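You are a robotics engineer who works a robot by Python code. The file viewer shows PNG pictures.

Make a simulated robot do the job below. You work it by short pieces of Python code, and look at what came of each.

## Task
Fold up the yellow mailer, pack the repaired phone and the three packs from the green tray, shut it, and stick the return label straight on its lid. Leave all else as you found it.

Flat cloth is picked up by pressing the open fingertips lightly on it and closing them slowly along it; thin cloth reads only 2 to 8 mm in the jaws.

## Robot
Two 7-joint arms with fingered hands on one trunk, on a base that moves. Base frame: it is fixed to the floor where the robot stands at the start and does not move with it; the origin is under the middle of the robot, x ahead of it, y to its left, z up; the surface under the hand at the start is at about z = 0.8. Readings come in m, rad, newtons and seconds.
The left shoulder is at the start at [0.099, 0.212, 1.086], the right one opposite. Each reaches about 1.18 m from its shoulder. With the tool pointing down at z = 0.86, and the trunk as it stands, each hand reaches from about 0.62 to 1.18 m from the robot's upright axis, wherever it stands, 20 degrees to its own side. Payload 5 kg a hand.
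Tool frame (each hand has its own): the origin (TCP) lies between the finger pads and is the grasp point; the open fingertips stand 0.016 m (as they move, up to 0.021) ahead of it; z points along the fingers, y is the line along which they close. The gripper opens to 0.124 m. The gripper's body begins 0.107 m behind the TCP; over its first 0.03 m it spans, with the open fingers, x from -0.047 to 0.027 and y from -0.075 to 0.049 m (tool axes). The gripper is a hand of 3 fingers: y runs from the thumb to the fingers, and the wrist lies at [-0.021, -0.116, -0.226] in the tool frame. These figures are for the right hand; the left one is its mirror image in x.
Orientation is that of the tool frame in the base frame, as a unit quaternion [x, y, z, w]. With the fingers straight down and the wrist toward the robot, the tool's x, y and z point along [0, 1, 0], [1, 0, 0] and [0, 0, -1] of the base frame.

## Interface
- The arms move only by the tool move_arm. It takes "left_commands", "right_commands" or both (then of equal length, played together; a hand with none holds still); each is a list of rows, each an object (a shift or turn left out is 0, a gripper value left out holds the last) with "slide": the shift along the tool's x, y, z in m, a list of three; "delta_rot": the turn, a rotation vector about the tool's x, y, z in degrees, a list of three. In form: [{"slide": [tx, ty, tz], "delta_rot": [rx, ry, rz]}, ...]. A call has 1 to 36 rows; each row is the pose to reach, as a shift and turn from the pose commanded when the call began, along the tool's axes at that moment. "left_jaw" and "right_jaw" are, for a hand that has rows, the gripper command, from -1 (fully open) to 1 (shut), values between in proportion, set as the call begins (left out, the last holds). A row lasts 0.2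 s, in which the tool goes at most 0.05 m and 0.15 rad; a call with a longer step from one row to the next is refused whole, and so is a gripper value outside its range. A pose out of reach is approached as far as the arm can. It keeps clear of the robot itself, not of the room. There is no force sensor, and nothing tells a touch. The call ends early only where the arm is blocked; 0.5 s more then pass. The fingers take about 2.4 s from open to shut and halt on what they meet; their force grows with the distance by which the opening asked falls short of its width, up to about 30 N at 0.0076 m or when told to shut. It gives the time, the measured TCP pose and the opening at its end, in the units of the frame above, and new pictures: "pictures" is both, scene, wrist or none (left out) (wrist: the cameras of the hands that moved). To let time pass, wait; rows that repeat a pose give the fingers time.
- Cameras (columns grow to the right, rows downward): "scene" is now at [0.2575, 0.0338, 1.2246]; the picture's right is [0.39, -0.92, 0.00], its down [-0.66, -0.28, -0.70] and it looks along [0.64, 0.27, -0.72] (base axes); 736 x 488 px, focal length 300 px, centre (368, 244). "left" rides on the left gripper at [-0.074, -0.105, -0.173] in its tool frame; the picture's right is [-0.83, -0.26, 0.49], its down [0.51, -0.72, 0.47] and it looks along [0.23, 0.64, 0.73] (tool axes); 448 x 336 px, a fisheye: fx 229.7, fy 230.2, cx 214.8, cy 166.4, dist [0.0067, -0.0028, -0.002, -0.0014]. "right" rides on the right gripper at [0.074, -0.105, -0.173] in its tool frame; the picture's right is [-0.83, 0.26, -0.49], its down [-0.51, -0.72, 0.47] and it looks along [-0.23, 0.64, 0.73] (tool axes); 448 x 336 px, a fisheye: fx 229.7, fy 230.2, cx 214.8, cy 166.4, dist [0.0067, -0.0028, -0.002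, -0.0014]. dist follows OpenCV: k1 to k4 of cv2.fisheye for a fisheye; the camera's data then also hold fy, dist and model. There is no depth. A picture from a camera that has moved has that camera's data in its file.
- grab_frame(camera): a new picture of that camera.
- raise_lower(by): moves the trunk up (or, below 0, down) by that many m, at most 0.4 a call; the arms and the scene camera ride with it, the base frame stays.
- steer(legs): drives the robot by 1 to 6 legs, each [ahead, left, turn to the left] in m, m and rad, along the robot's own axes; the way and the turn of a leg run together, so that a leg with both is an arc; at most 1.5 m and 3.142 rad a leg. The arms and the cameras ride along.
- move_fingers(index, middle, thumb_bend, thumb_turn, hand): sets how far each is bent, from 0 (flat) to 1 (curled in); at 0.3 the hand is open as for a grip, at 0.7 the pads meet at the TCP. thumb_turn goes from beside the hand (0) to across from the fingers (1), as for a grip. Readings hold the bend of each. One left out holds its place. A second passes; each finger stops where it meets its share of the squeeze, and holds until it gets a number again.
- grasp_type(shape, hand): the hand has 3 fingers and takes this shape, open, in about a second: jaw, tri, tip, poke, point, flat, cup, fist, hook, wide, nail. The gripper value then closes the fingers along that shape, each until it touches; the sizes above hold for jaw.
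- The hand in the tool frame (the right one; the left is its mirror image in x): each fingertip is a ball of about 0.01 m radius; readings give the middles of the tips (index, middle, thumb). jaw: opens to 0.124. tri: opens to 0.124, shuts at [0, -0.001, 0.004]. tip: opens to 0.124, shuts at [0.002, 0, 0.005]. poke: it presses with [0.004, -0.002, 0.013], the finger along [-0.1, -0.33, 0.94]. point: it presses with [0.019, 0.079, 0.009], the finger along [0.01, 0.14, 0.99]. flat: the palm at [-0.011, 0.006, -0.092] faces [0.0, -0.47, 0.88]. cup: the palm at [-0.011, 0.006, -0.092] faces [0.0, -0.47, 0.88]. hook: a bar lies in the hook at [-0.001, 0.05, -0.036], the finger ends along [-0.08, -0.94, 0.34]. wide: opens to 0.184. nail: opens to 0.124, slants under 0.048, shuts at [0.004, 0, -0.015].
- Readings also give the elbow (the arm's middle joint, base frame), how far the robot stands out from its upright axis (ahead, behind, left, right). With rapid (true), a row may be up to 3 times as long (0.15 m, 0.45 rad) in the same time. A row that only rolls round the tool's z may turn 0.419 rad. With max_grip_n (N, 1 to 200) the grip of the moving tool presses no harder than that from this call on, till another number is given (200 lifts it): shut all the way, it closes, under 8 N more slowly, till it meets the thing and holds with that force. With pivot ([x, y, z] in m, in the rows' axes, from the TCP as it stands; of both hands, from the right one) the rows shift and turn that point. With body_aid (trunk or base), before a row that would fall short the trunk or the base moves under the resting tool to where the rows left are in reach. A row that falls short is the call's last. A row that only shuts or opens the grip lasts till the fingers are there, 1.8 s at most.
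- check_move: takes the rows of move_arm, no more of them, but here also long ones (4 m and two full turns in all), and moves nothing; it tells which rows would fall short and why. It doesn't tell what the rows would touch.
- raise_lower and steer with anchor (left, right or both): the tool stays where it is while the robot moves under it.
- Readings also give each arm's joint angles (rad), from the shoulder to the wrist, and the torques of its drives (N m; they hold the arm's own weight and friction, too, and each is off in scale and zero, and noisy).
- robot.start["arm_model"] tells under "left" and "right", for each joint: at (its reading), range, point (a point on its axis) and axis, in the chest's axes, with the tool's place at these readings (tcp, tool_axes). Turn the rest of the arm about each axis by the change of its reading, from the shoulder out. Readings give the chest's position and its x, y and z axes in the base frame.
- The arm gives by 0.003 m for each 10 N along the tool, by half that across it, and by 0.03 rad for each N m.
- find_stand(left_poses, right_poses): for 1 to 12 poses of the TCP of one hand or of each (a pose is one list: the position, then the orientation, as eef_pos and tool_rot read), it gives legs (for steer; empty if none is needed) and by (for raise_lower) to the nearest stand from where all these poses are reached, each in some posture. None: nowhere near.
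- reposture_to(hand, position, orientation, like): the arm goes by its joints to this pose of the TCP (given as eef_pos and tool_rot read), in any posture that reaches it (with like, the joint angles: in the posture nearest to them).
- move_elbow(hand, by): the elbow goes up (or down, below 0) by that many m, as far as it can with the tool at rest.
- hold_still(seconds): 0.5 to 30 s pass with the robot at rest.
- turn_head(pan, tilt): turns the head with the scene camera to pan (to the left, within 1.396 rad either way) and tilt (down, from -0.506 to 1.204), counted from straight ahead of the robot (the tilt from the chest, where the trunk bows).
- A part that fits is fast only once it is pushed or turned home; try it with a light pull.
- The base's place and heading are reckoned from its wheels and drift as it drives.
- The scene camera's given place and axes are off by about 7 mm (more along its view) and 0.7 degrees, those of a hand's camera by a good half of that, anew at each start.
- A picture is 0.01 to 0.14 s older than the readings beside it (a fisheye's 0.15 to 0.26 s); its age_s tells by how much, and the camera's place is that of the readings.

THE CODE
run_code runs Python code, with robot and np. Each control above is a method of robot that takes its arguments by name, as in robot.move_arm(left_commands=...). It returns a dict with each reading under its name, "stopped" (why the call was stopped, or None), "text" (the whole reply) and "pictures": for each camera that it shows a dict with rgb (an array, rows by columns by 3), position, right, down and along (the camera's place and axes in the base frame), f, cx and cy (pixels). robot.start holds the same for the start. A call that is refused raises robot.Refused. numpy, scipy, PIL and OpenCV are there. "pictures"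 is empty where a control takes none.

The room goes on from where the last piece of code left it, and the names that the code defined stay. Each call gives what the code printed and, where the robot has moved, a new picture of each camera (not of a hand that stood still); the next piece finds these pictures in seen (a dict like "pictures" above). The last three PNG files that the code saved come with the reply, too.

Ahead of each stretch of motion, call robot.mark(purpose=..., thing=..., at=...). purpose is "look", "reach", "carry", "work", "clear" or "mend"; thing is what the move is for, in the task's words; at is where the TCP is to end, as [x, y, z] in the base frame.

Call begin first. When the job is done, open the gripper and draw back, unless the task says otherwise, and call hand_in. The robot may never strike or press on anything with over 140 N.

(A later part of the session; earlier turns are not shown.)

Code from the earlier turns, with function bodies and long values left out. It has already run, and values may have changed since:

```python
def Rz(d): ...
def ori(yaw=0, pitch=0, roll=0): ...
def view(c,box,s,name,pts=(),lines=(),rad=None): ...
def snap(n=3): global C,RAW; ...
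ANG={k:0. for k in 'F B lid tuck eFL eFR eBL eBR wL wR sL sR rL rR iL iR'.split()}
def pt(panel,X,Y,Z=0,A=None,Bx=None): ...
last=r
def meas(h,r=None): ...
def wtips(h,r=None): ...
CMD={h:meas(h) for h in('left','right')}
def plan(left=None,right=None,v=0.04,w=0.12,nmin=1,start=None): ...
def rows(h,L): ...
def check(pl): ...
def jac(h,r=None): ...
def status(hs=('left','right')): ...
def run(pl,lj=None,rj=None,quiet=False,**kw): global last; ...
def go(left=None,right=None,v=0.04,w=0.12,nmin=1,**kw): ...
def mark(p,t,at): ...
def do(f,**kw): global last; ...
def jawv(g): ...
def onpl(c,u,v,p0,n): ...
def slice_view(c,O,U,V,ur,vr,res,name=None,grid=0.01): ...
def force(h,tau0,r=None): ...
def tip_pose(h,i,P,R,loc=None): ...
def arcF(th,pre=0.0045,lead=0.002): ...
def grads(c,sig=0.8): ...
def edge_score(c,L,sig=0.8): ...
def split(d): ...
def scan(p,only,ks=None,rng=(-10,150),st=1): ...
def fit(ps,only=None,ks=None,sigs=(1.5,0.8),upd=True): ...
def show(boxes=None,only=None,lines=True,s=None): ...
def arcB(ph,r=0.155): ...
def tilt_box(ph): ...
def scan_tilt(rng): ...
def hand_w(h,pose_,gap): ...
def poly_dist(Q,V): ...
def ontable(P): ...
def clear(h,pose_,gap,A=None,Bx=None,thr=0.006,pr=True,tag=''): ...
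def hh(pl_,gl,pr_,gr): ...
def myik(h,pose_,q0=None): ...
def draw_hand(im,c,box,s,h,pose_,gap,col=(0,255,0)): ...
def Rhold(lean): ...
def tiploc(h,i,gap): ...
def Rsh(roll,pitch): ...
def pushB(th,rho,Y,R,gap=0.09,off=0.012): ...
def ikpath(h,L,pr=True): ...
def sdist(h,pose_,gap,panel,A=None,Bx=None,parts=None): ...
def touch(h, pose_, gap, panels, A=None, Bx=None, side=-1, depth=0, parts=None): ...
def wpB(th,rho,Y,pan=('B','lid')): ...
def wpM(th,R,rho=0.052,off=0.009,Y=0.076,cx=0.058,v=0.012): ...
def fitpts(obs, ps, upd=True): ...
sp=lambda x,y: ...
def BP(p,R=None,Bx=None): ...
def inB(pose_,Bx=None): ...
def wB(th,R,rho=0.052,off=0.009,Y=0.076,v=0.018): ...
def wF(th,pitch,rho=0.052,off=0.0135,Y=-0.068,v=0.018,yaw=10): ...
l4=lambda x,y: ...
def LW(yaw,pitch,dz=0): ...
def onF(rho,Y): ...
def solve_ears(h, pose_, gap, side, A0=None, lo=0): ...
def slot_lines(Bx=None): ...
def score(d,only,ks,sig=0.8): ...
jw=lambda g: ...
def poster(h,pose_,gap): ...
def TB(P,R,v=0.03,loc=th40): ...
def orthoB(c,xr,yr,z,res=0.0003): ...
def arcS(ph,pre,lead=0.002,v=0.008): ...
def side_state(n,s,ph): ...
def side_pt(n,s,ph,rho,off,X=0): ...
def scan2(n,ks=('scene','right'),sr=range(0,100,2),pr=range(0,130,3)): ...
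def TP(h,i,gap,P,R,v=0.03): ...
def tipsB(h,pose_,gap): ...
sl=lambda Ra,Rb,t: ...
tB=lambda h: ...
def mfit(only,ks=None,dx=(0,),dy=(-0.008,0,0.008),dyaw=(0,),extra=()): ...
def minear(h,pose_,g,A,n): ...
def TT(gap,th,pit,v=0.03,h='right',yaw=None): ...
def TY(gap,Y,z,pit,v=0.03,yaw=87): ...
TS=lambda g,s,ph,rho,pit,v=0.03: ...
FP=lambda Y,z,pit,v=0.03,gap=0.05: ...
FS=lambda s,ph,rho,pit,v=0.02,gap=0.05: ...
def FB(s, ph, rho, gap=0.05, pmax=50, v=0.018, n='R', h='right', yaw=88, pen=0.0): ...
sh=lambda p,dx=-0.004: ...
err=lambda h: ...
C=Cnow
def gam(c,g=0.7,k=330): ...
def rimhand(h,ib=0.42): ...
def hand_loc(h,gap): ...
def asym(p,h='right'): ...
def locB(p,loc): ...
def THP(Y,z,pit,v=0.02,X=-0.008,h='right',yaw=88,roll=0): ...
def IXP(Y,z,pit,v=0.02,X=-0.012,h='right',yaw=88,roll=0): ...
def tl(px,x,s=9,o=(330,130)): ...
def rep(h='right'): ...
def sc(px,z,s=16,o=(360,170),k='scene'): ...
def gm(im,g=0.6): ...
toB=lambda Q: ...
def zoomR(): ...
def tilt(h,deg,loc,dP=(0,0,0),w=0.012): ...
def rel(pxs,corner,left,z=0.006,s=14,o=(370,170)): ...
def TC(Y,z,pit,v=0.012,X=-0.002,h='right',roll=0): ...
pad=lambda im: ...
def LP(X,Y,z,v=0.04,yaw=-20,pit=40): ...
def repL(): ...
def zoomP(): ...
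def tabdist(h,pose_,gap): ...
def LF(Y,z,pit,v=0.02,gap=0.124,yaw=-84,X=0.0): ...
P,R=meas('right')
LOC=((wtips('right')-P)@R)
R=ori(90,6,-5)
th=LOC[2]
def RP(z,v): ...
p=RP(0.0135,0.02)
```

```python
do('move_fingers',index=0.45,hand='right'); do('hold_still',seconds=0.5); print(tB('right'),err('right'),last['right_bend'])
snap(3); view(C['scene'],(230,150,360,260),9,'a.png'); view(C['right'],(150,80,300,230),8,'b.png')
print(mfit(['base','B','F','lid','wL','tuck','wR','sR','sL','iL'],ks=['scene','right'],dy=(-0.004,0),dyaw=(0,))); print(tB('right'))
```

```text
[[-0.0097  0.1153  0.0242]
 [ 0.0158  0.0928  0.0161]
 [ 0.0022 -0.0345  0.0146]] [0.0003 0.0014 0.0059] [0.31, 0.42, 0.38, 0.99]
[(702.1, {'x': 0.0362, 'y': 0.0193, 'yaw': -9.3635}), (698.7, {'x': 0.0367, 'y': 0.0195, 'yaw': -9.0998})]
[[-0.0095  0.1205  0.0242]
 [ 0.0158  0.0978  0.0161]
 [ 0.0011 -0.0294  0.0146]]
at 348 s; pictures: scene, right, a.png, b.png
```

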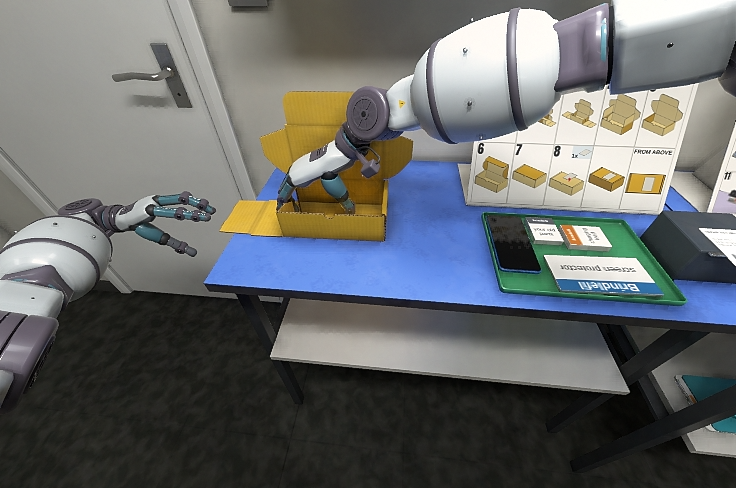

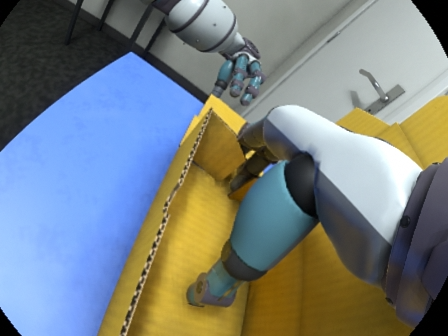

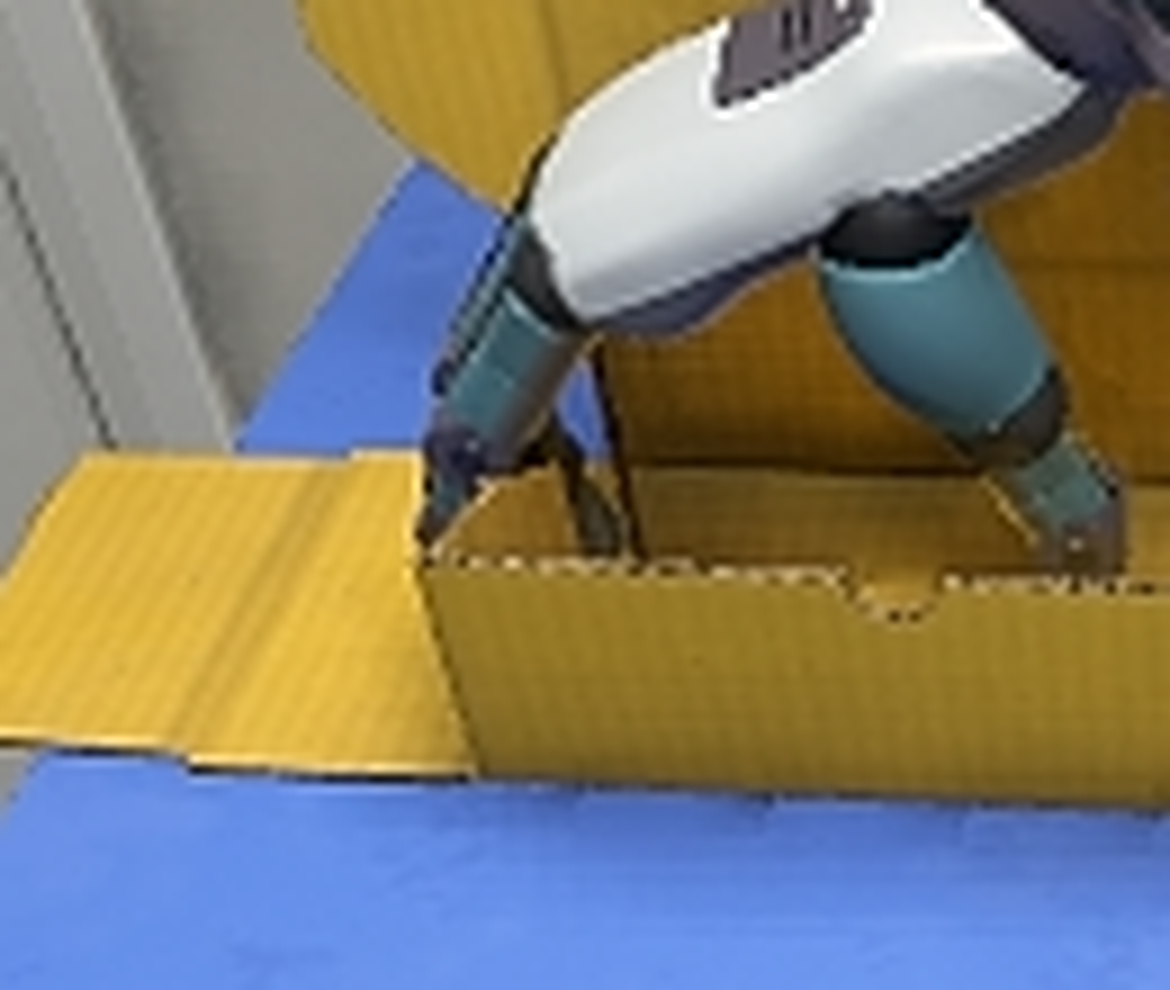

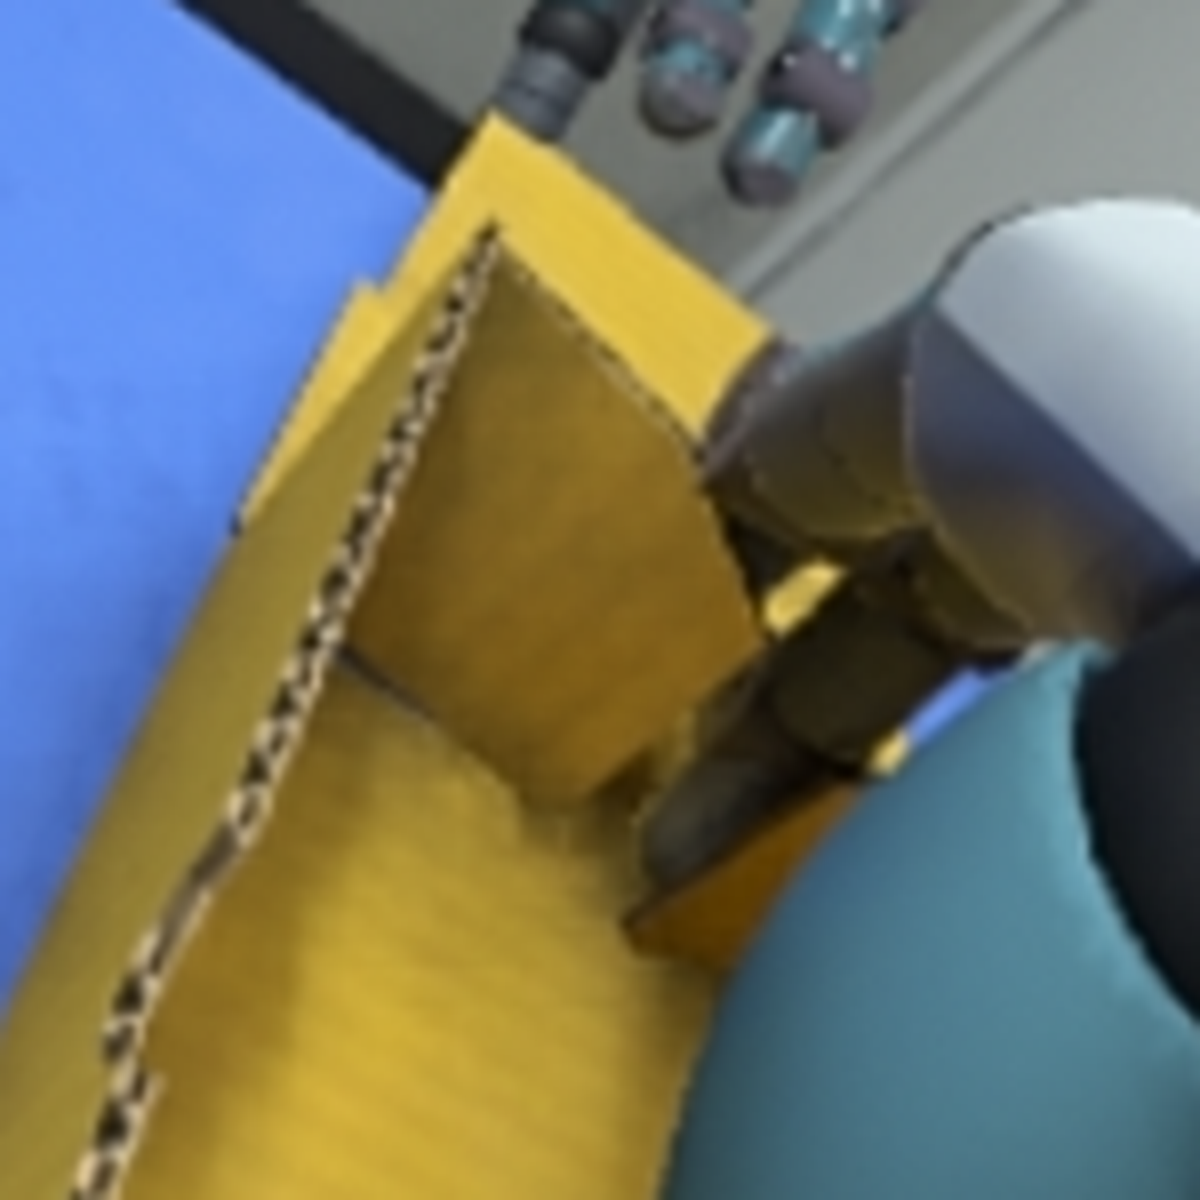

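```python
go(right=[CMD['right']],rj=jawv(0.097),nmin=5,quiet=True,max_grip_n=200); print(tB('right'),err('right'),last['right_bend'],last['right_finger_gap'])
snap(3); view(C['scene'],(230,150,360,260),9,'a.png'); view(C['right'],(150,80,300,230),8,'b.png')
print(mfit(['base','B','F','lid','wL','tuck','wR','sR','sL','iL'],ks=['scene','right'],dy=(-0.004,0,0.006),dyaw=(0,))); print(tB('right'))
```

```text
[[-0.0086  0.1221  0.0234]
 [ 0.016   0.1247  0.027 ]
 [ 0.0002 -0.0297  0.0126]] [0.0002 0.001  0.0043] [0.3, 0.27, 0.19, 0.97] 0.1427
[(706.5, {'x': 0.0295, 'y': 0.0065, 'yaw': -9.1222}), (705.8, {'x': 0.0295, 'y': 0.0066, 'yaw': -9.1625}), (704.8, {'x': 0.0296, 'y': 0.0066, 'yaw': -9.1569})]
[[-0.0035  0.1359  0.0234]
 [ 0.0211  0.1384  0.027 ]
 [ 0.0046 -0.016   0.0126]]
at 355 s; pictures: scene, right, a.png, b.png
```

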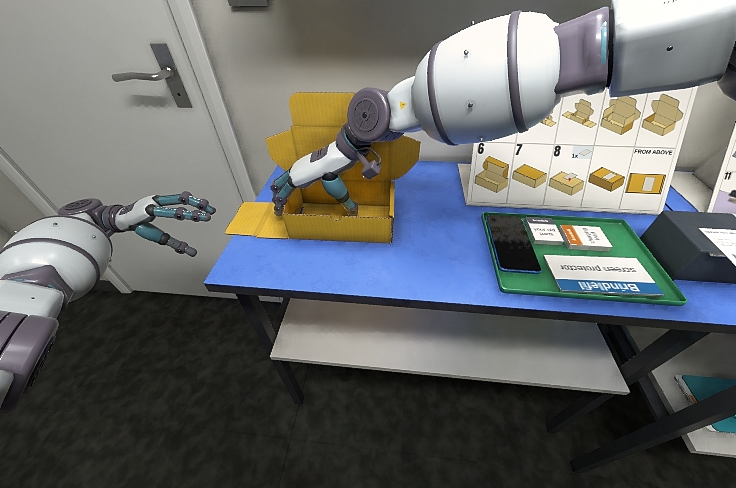

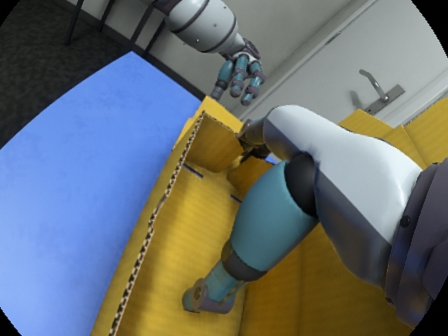

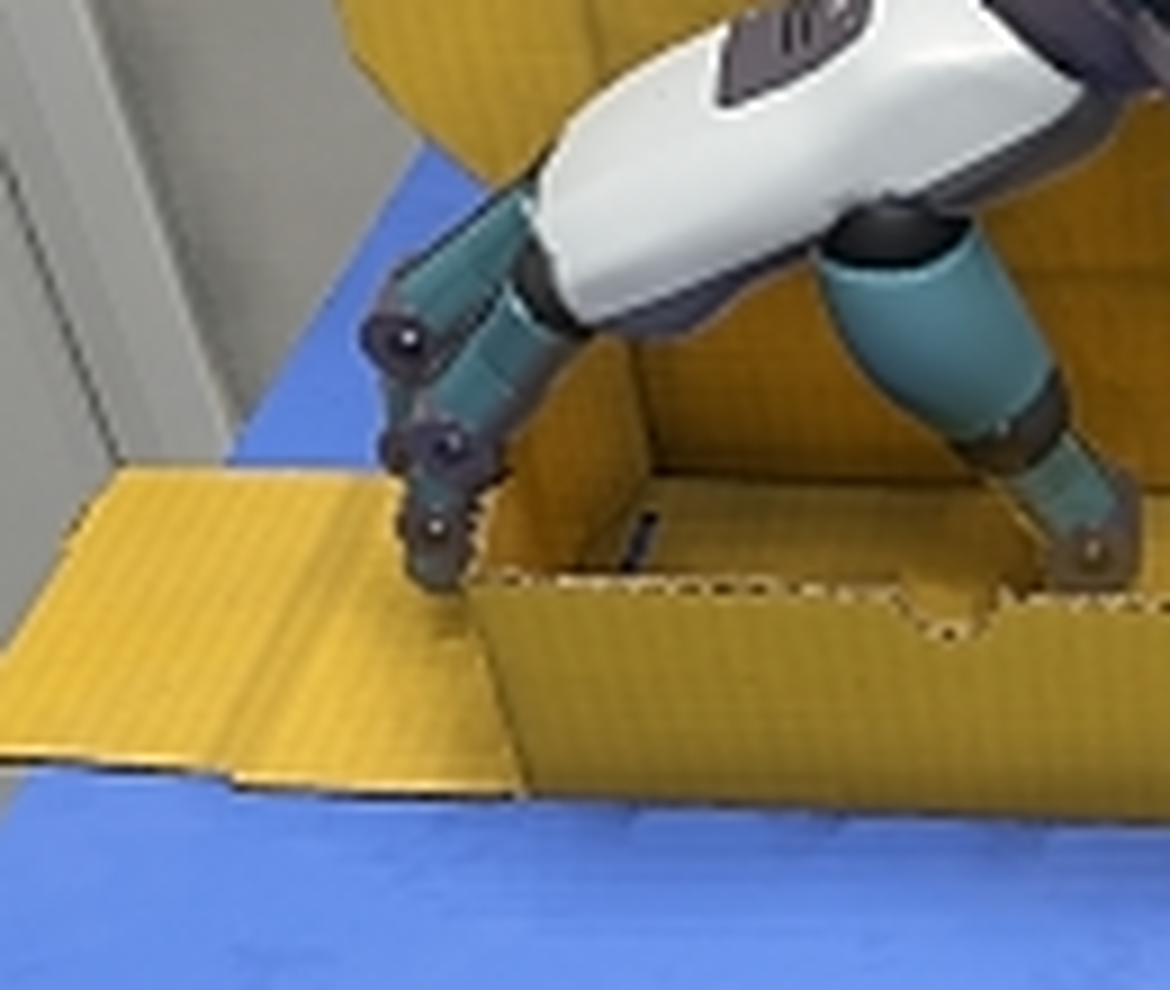

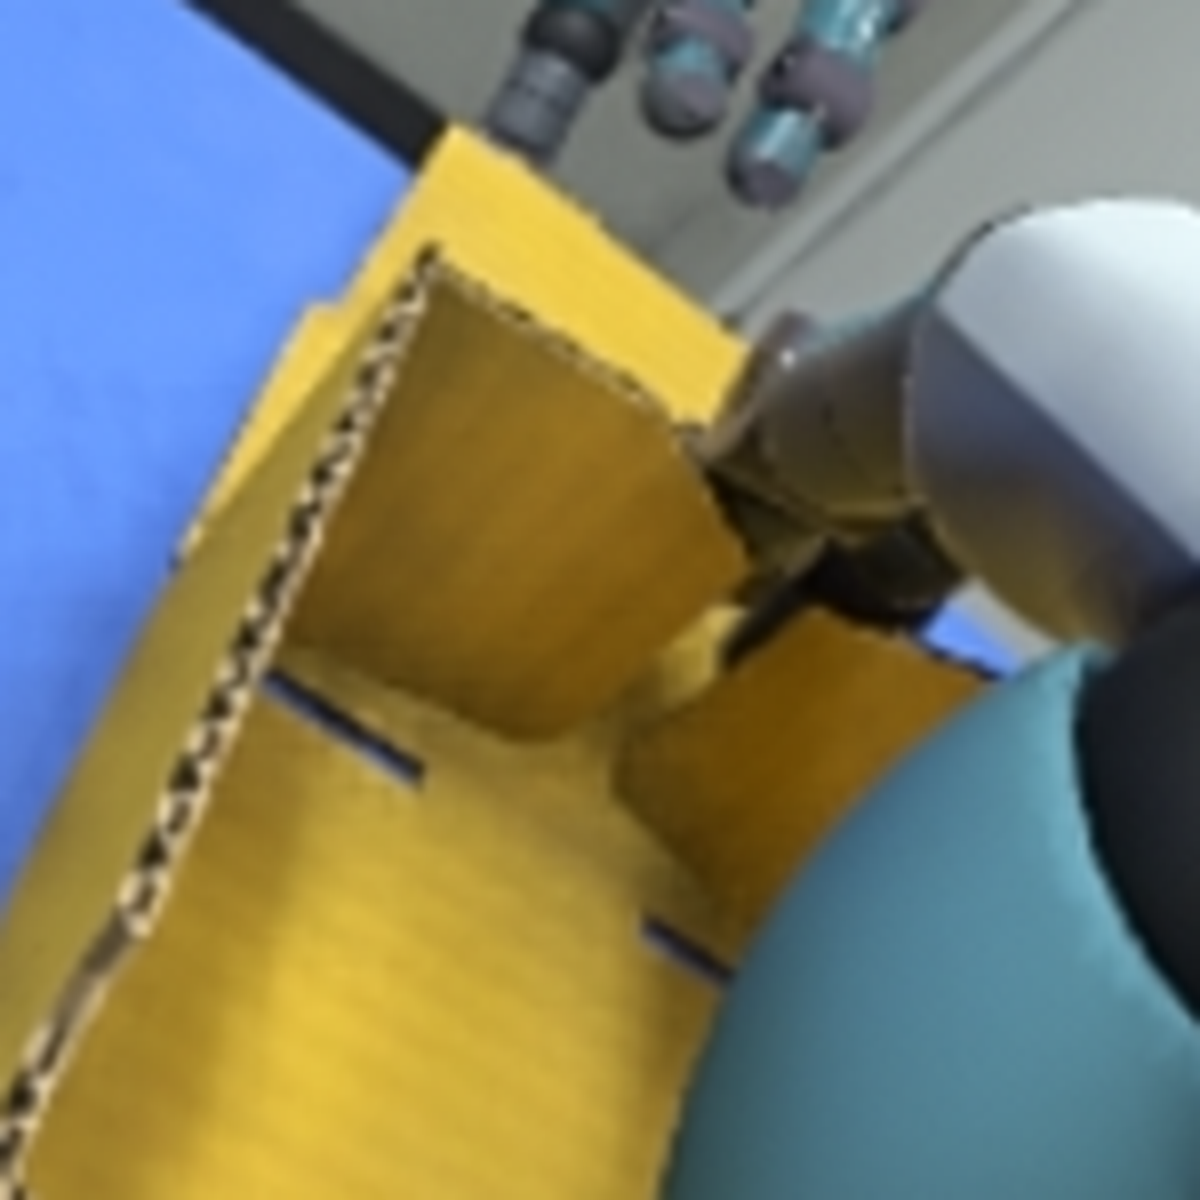

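```python
Pc,Rc=CMD['right']; P,R=meas('right'); LOC=((wtips('right')-P)@R); print(LOC.round(4)); th=LOC[2]
Rn=Rz(3.3)@Rc; piv=Pc+Rc@th
go(right=[(piv+[0,0,-0.004]-Rn@th,Rn,0.002)],w=0.03,quiet=True); print(tB('right'))
go(right=[CMD['right']],rj=jw(0.091),nmin=7,quiet=True); print(tB('right'),err('right'),last['right_bend'],last['right_finger_gap'])
snap(3); view(C['scene'],(230,150,360,260),9,'a.png'); view(C['right'],(150,80,300,230),8,'b.png')
print(mfit(['base','B','F','lid','wL','tuck','wR','sR','sL','iL'],ks=['scene','right'],dy=(0,0.008,0.016),dyaw=(0,))); print(tB('right'))
```

```text
[[ 0.0085  0.0764  0.0005]
 [-0.0163  0.0795 -0.0006]
 [-0.0016 -0.0757 -0.0003]]
[[-0.0093  0.1367  0.0204]
 [ 0.0142  0.1366  0.0225]
 [ 0.004  -0.0213  0.0119]]
[[-0.0062  0.1041  0.0165]
 [ 0.0155  0.111   0.0213]
 [ 0.0086 -0.0049  0.0132]] [ 0.0019 -0.003   0.0111] [0.43, 0.41, 0.34, 0.99] 0.1048
[(673.1, {'x': 0.0335, 'y': 0.0169, 'yaw': -8.975}), (672.5, {'x': 0.0335, 'y': 0.0169, 'yaw': -8.9778}), (672.4, {'x': 0.0337, 'y': 0.0171, 'yaw': -8.9878})]
[[-0.0083  0.0933  0.0165]
 [ 0.0134  0.1001  0.0213]
 [ 0.0062 -0.0158  0.0132]]
at 362 s; pictures: scene, right, a.png, b.png
```

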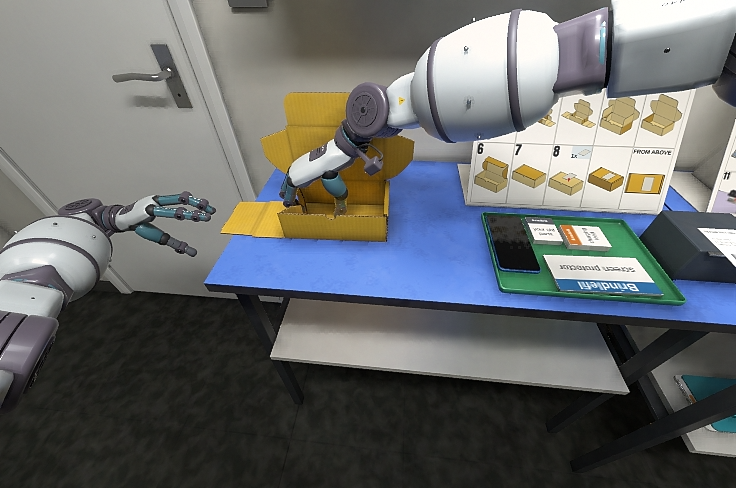

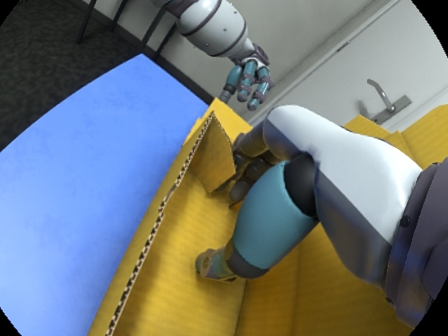

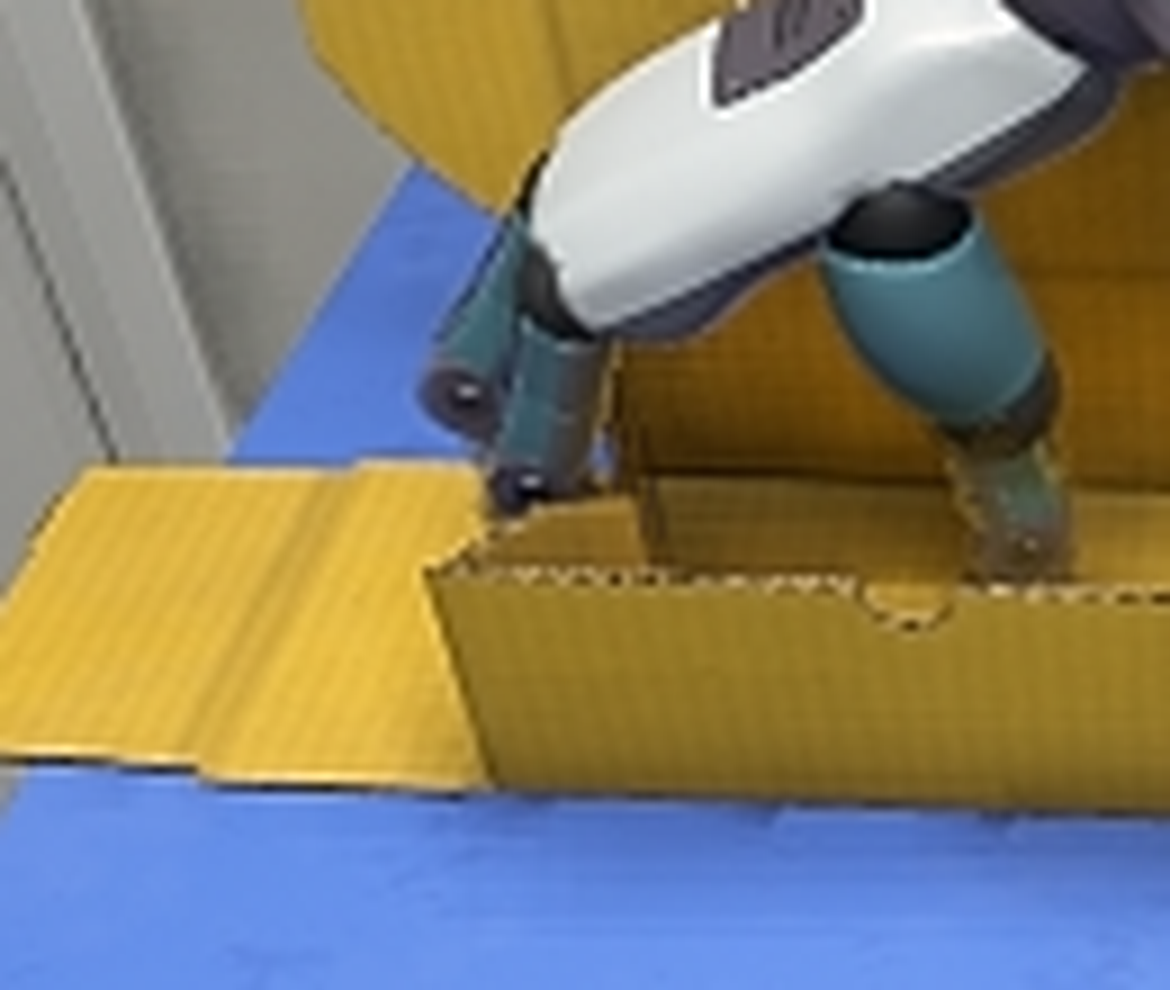

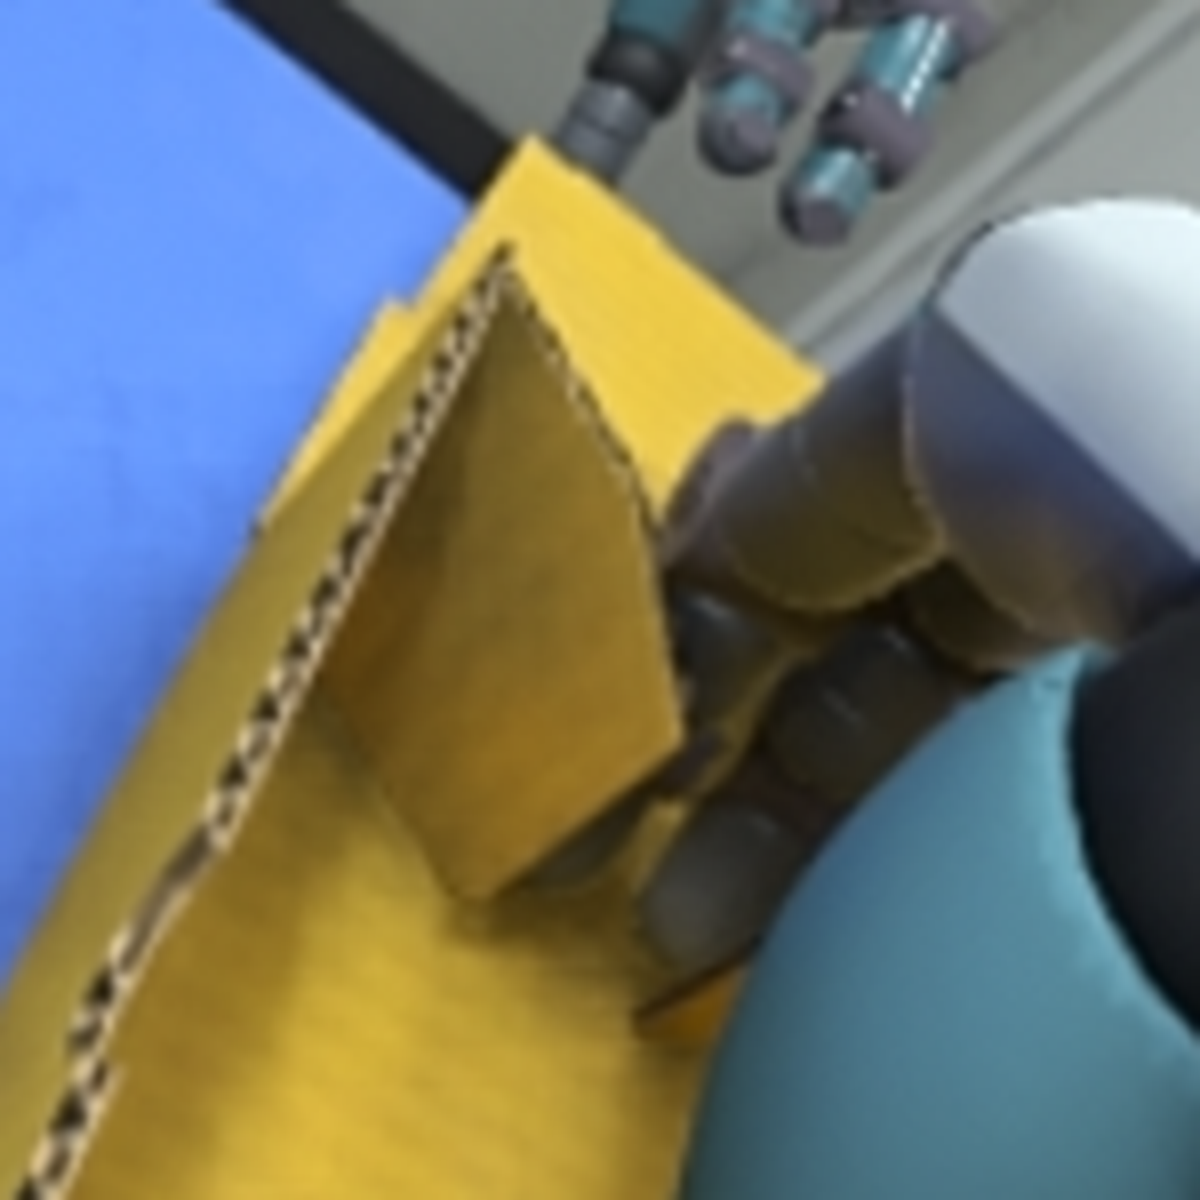

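```python
ANG.update(eFL=115,eBL=115)
sw=[(LF(0.268,-0.016,55,0.02),0),(LF(0.236,-0.016,55,0.014),0),(LF(0.229,0.022,55,0.014),16),(LF(0.176,0.022,52,0.018),27),(LF(0.158,0.034,45,0.014),45),(LF(0.143,0.049,35,0.014),65),(LF(0.133,0.054,30,0.012),77)]
for p,s in sw: print(s,tabdist('left',p,0.124),hh(p,0.124,meas('right'),0.095))
mark('work','yellow mailer: left side wall up',sw[-1][0][0])
go(left=[p for p,s in sw],w=0.09,quiet=True); status(['left']); print(tB('left'),tB('right'))
snap(3); view(C['scene'],(200,110,420,280),6,'a.png'); view(C['right'],(130,40,330,240),6,'b.png'); view(C['left'],(0,0,448,336),2,'c.png')
```

```text
0 ('ix3', 0.0415) ('ix3', 'ix3', 0.152)
0 ('ix3', 0.0095) ('ix3', 'ix3', 0.121)
16 ('ix3', 0.0154) ('ix3', 'ix3', 0.106)
27 ('ix3', 0.0126) ('ix3', 'ix3', 0.054)
45 ('ix3', 0.0248) ('ix3', 'ix3', 0.035)
65 ('th3', 0.0323) ('md3', 'md2', 0.018)
77 ('th3', 0.0288) ('md3', 'md2', 0.008)
left tcp [0.0533 0.2106 0.0228] err mm [-0.3 -2.9  0.6] rot err deg [-0.3  0.2  0.4] gap 0.1156 bend [0.3, 0.3, 0.34, 0.97]
   tips [[0.042, 0.1479, 0.0555], [0.0663, 0.1446, 0.0542], [0.0557, 0.2724, -0.0156]] q [ 1.54  0.71 -0.66  1.27  2.1  -1.48 -1.28] tau [31.36, 12.13, 16.49, 13.35, 2.17, 0.57, 0.46] elbow [-0.34  0.5   0.08]
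[[-0.0121  0.1307  0.0555]
 [ 0.0125  0.1312  0.0542]
 [-0.018   0.2558 -0.0156]] [[-0.0095  0.0855  0.0204]
 [ 0.0148  0.0838  0.0212]
 [ 0.0074 -0.004   0.0155]]
at 368 s; pictures: scene, left, a.png, b.png, c.png
```

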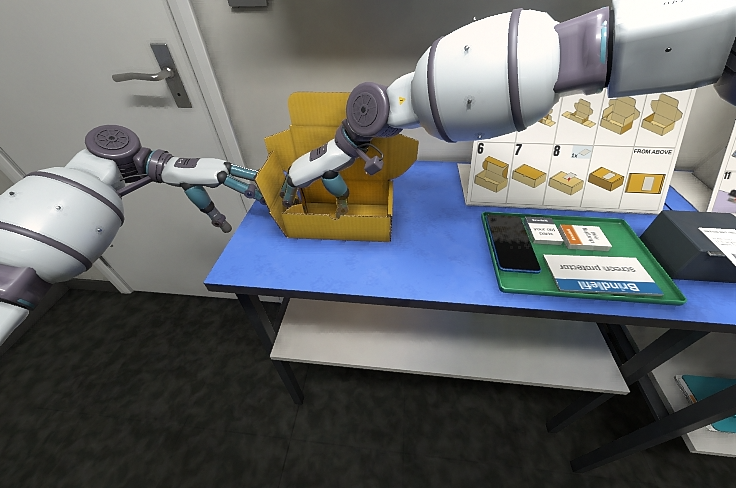

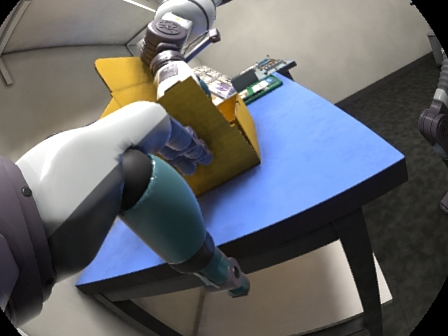

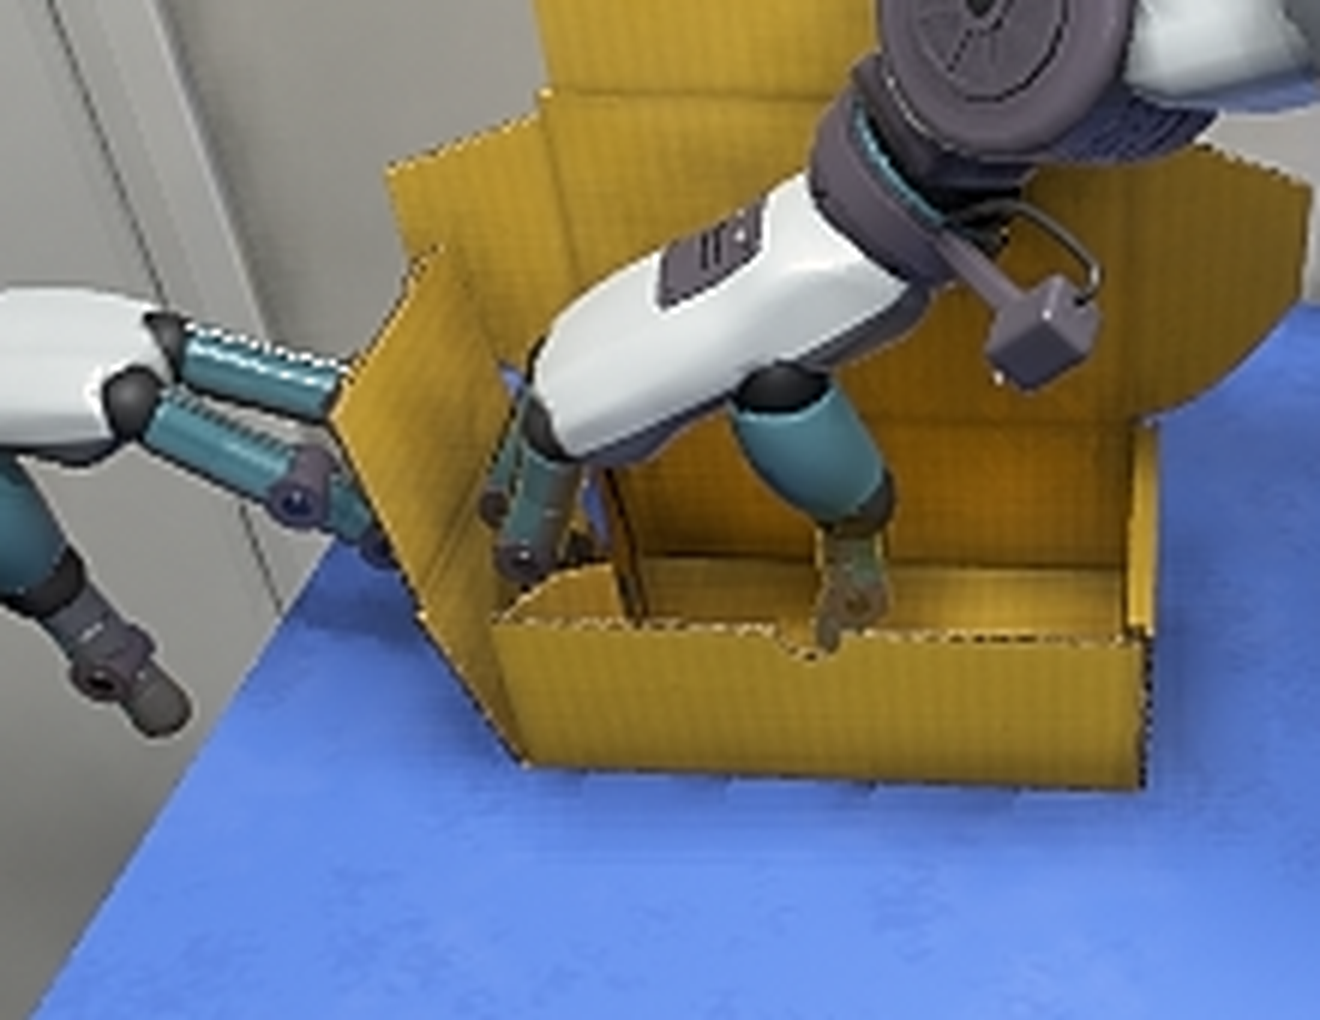

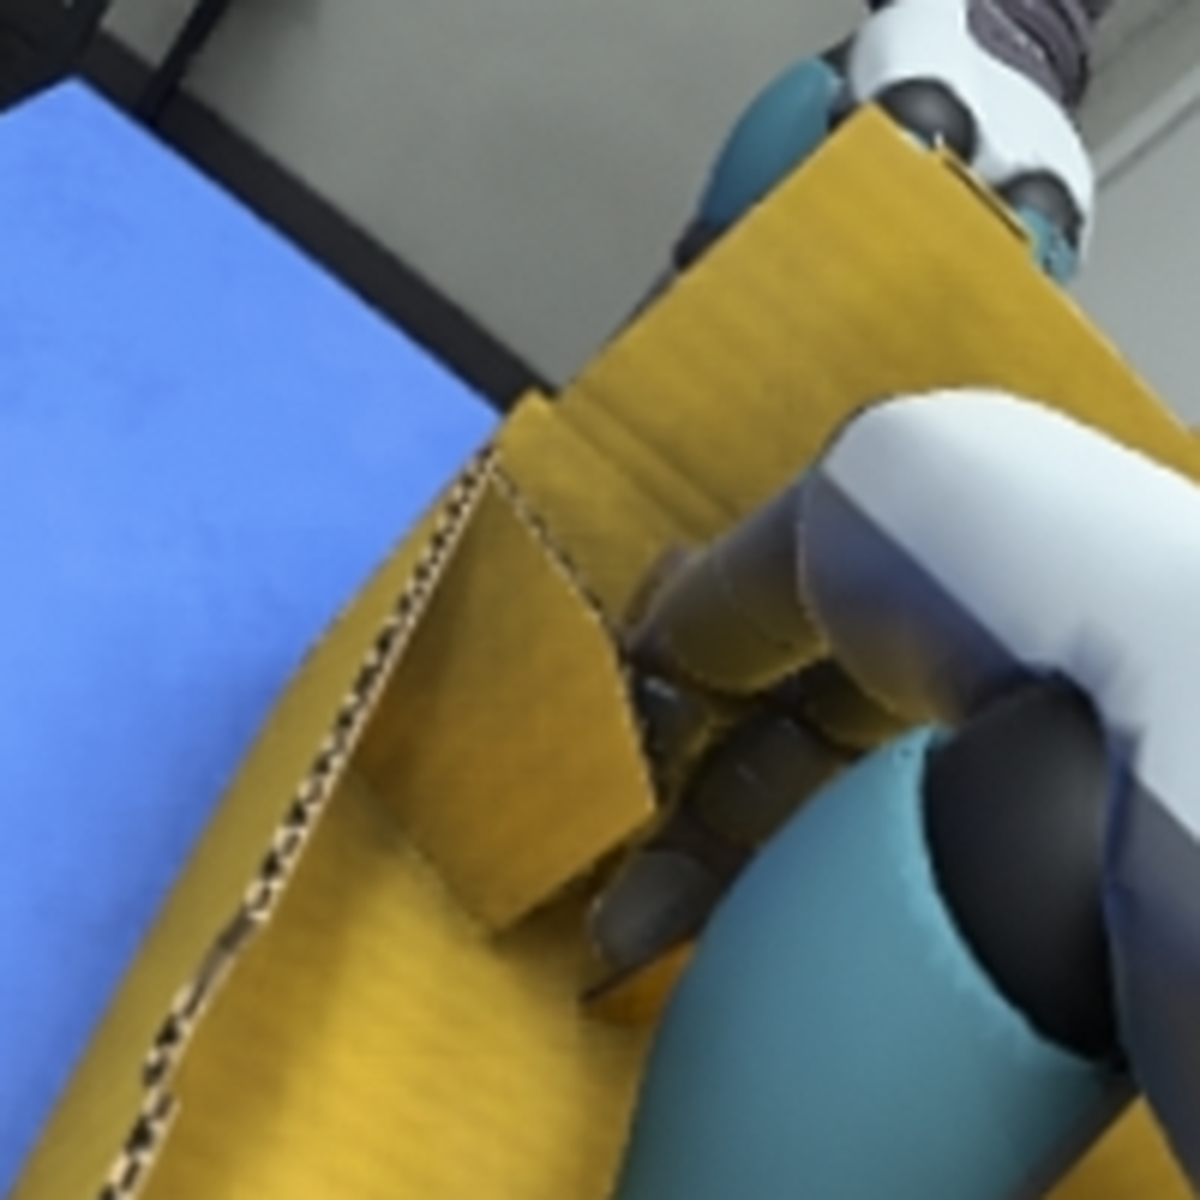

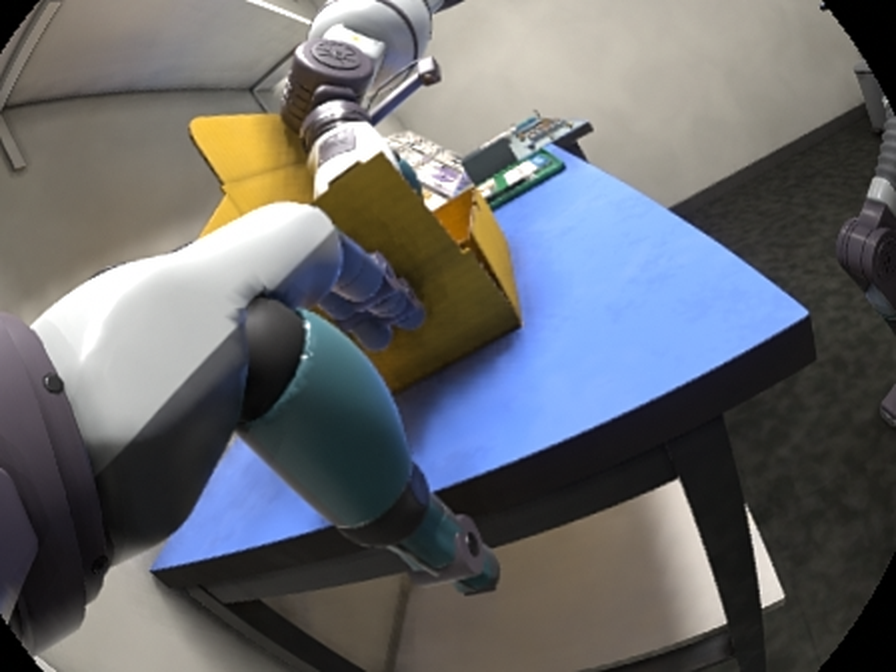

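```python
ANG.update(sL=72,rL=1,iL=1)
print(mfit(['base','B','F','lid','tuck','wR','sR'],dy=(-0.007,-0.003),dyaw=(0,)),fit(['sL'],['sL','iL']))
mark('work','yellow mailer: left side wall up',LF(0.124,0.057,27)[0])
back=[LF(0.1245,0.057,27,0.008),LF(0.150,0.047,38,0.018),LF(0.20,0.045,50,0.025)]
go(left=back,w=0.09,quiet=True)
P,R=meas('right'); LOC=((wtips('right')-P)@R); th=LOC[2]; Pc,Rc=CMD['right']; piv=Pc+Rc@th; pb=inB((piv,Rc))[0]; print(LOC.round(4),pb)
def RT(X,Y,z,pit,v,roll=-5): R=ori(90,pit,roll); return (*BP(np.array([X,Y,z])-R@th,R),v)
g=0.095
wr=[RT(pb[0],pb[1],pb[2],20,0.02),RT(pb[0],pb[1],pb[2]+0.002,34,0.02),RT(0.003,pb[1]-0.005,0.05,30,0.025),RT(0.003,-0.07,0.092,15,0.035),TP('right',3,g,[0.002,-0.012,0.088],ori(90,-3,-4),0.035)]
pl=plan(right=wr,w=0.12)
for p in pl['right']: print(tipsB('right',p,g)[[0,2]].tolist(),clear('right',p,g,dict(sL=43),thr=0.006,pr=False),poster('right',p,g))
```

```text
[(808.6, {'x': 0.0319, 'y': 0.0066, 'yaw': -8.9869}), (806.8, {'x': 0.0319, 'y': 0.0063, 'yaw': -8.964})] {'sL': 72.475}
[[ 0.0089  0.0387  0.0043]
 [-0.0151  0.037   0.0048]
 [-0.0044 -0.0506  0.0029]] [0.0042 0.008  0.0023]
[[-0.0104, 0.1139, 0.0226], [-0.0, 0.0006, 0.0002]] ['th3-base(out) -11', 'ix1-eFL(out) 3', 'ix3-sL(in) 2', 'th3-table -12'] ('wrist', 0.184)
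[[-0.0083, 0.1114, 0.0347], [-0.0002, 0.0013, -0.0006]] ['th3-base(out) -11', 'ix2-eFL(out) 5', 'th3-table -12'] ('wrist', 0.164)
[[-0.008, 0.1068, 0.0471], [-0.0002, 0.0014, -0.0006]] ['th3-base(out) -10', 'md3-eBL(out) 5', 'th3-table -13'] ('wrist', 0.143)
[[-0.008, 0.1012, 0.0593], [-0.0002, 0.0021, -0.0003]] ['th3-base(out) -11', 'ix3-eFL(out) 6', 'md3-eBL(out) 3', 'th3-table -12'] ('wrist', 0.124)
[[-0.0085, 0.0992, 0.0788], [-0.0007, 0.0001, 0.0193]] ['th3-base(in) 4'] ('wrist', 0.131)
[[-0.0092, 0.0985, 0.1009], [-0.0014, -0.0029, 0.0453]] [] ('wrist', 0.147)
[[-0.0092, 0.0718, 0.1083], [-0.0014, -0.0352, 0.0646]] [] ('wrist', 0.158)
[[-0.0092, 0.0437, 0.1151], [-0.0014, -0.0677, 0.0841]] [] ('wrist', 0.169)
[[-0.0094, 0.0236, 0.1092], [-0.0016, -0.0907, 0.0912]] [] ('wrist', 0.179)
[[-0.0096, 0.0061, 0.0981], [-0.0019, -0.1094, 0.0934]] [] ('wrist', 0.186)
[[-0.01, -0.012, 0.0872], [-0.0021, -0.1274, 0.0958]] [] ('th3', 0.18)
at 372 s; pictures: scene, left
```

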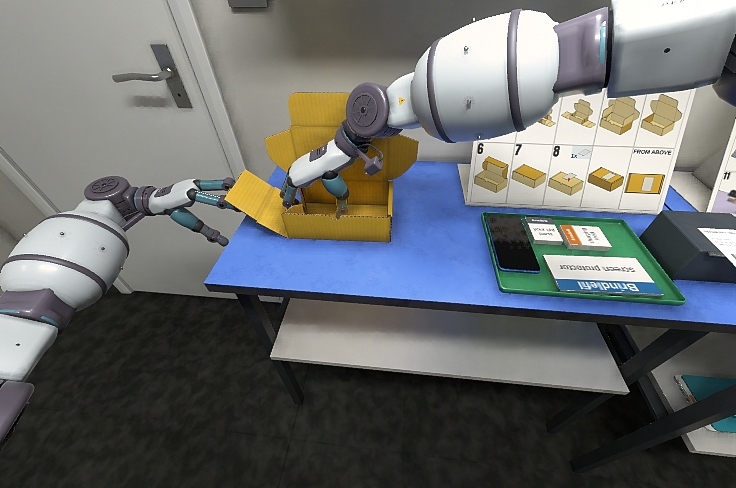

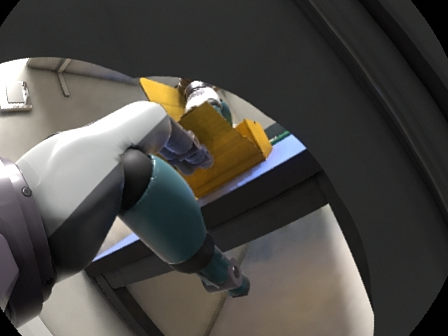

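```python
g=0.091
wr[-1]=TP('right',3,g,[0.002,-0.014,0.088],ori(90,-3,-4),0.035)
mark('reach','yellow mailer: hold the box by floor and right wall',TP('right',3,g,[0.002,-0.01,0.0135],ori(90,-3,-4))[0])
go(right=wr,w=0.12,quiet=True); P,R=meas('right'); print(((wtips('right')-P)@R).round(4))
snap(3); ANG.update(sL=42,eFL=85,eBL=85)
print(mfit(['base','B','F','lid','tuck','wR','wL','sR'],ks=['scene','right'],dy=(-0.004,0,0.004),dyaw=(0,)),fit(['sL','iL'],['sL','iL'],ks=['scene','right']),fit(['eFL','eBL'],['eFL','eBL'],ks=['scene','right']))
show(boxes={'scene':(190,100,440,280),'right':(100,30,360,280),'left':(100,40,340,240)})
```

```text
[[ 0.009   0.0549  0.0053]
 [-0.015   0.0554  0.0053]
 [ 0.0003 -0.0558  0.0028]]
[(716.6, {'x': 0.033, 'y': 0.0002, 'yaw': -9.027}), (715.0, {'x': 0.033, 'y': 0.0002, 'yaw': -8.8785}), (714.6, {'x': 0.0331, 'y': 0.0003, 'yaw': -9.0485})] {'sL': 36.5148, 'iL': 2.9949} {'eFL': 85.5547, 'eBL': 87.3445}
at 377 s; pictures: scene, right, a.png, b.png, c.png
```

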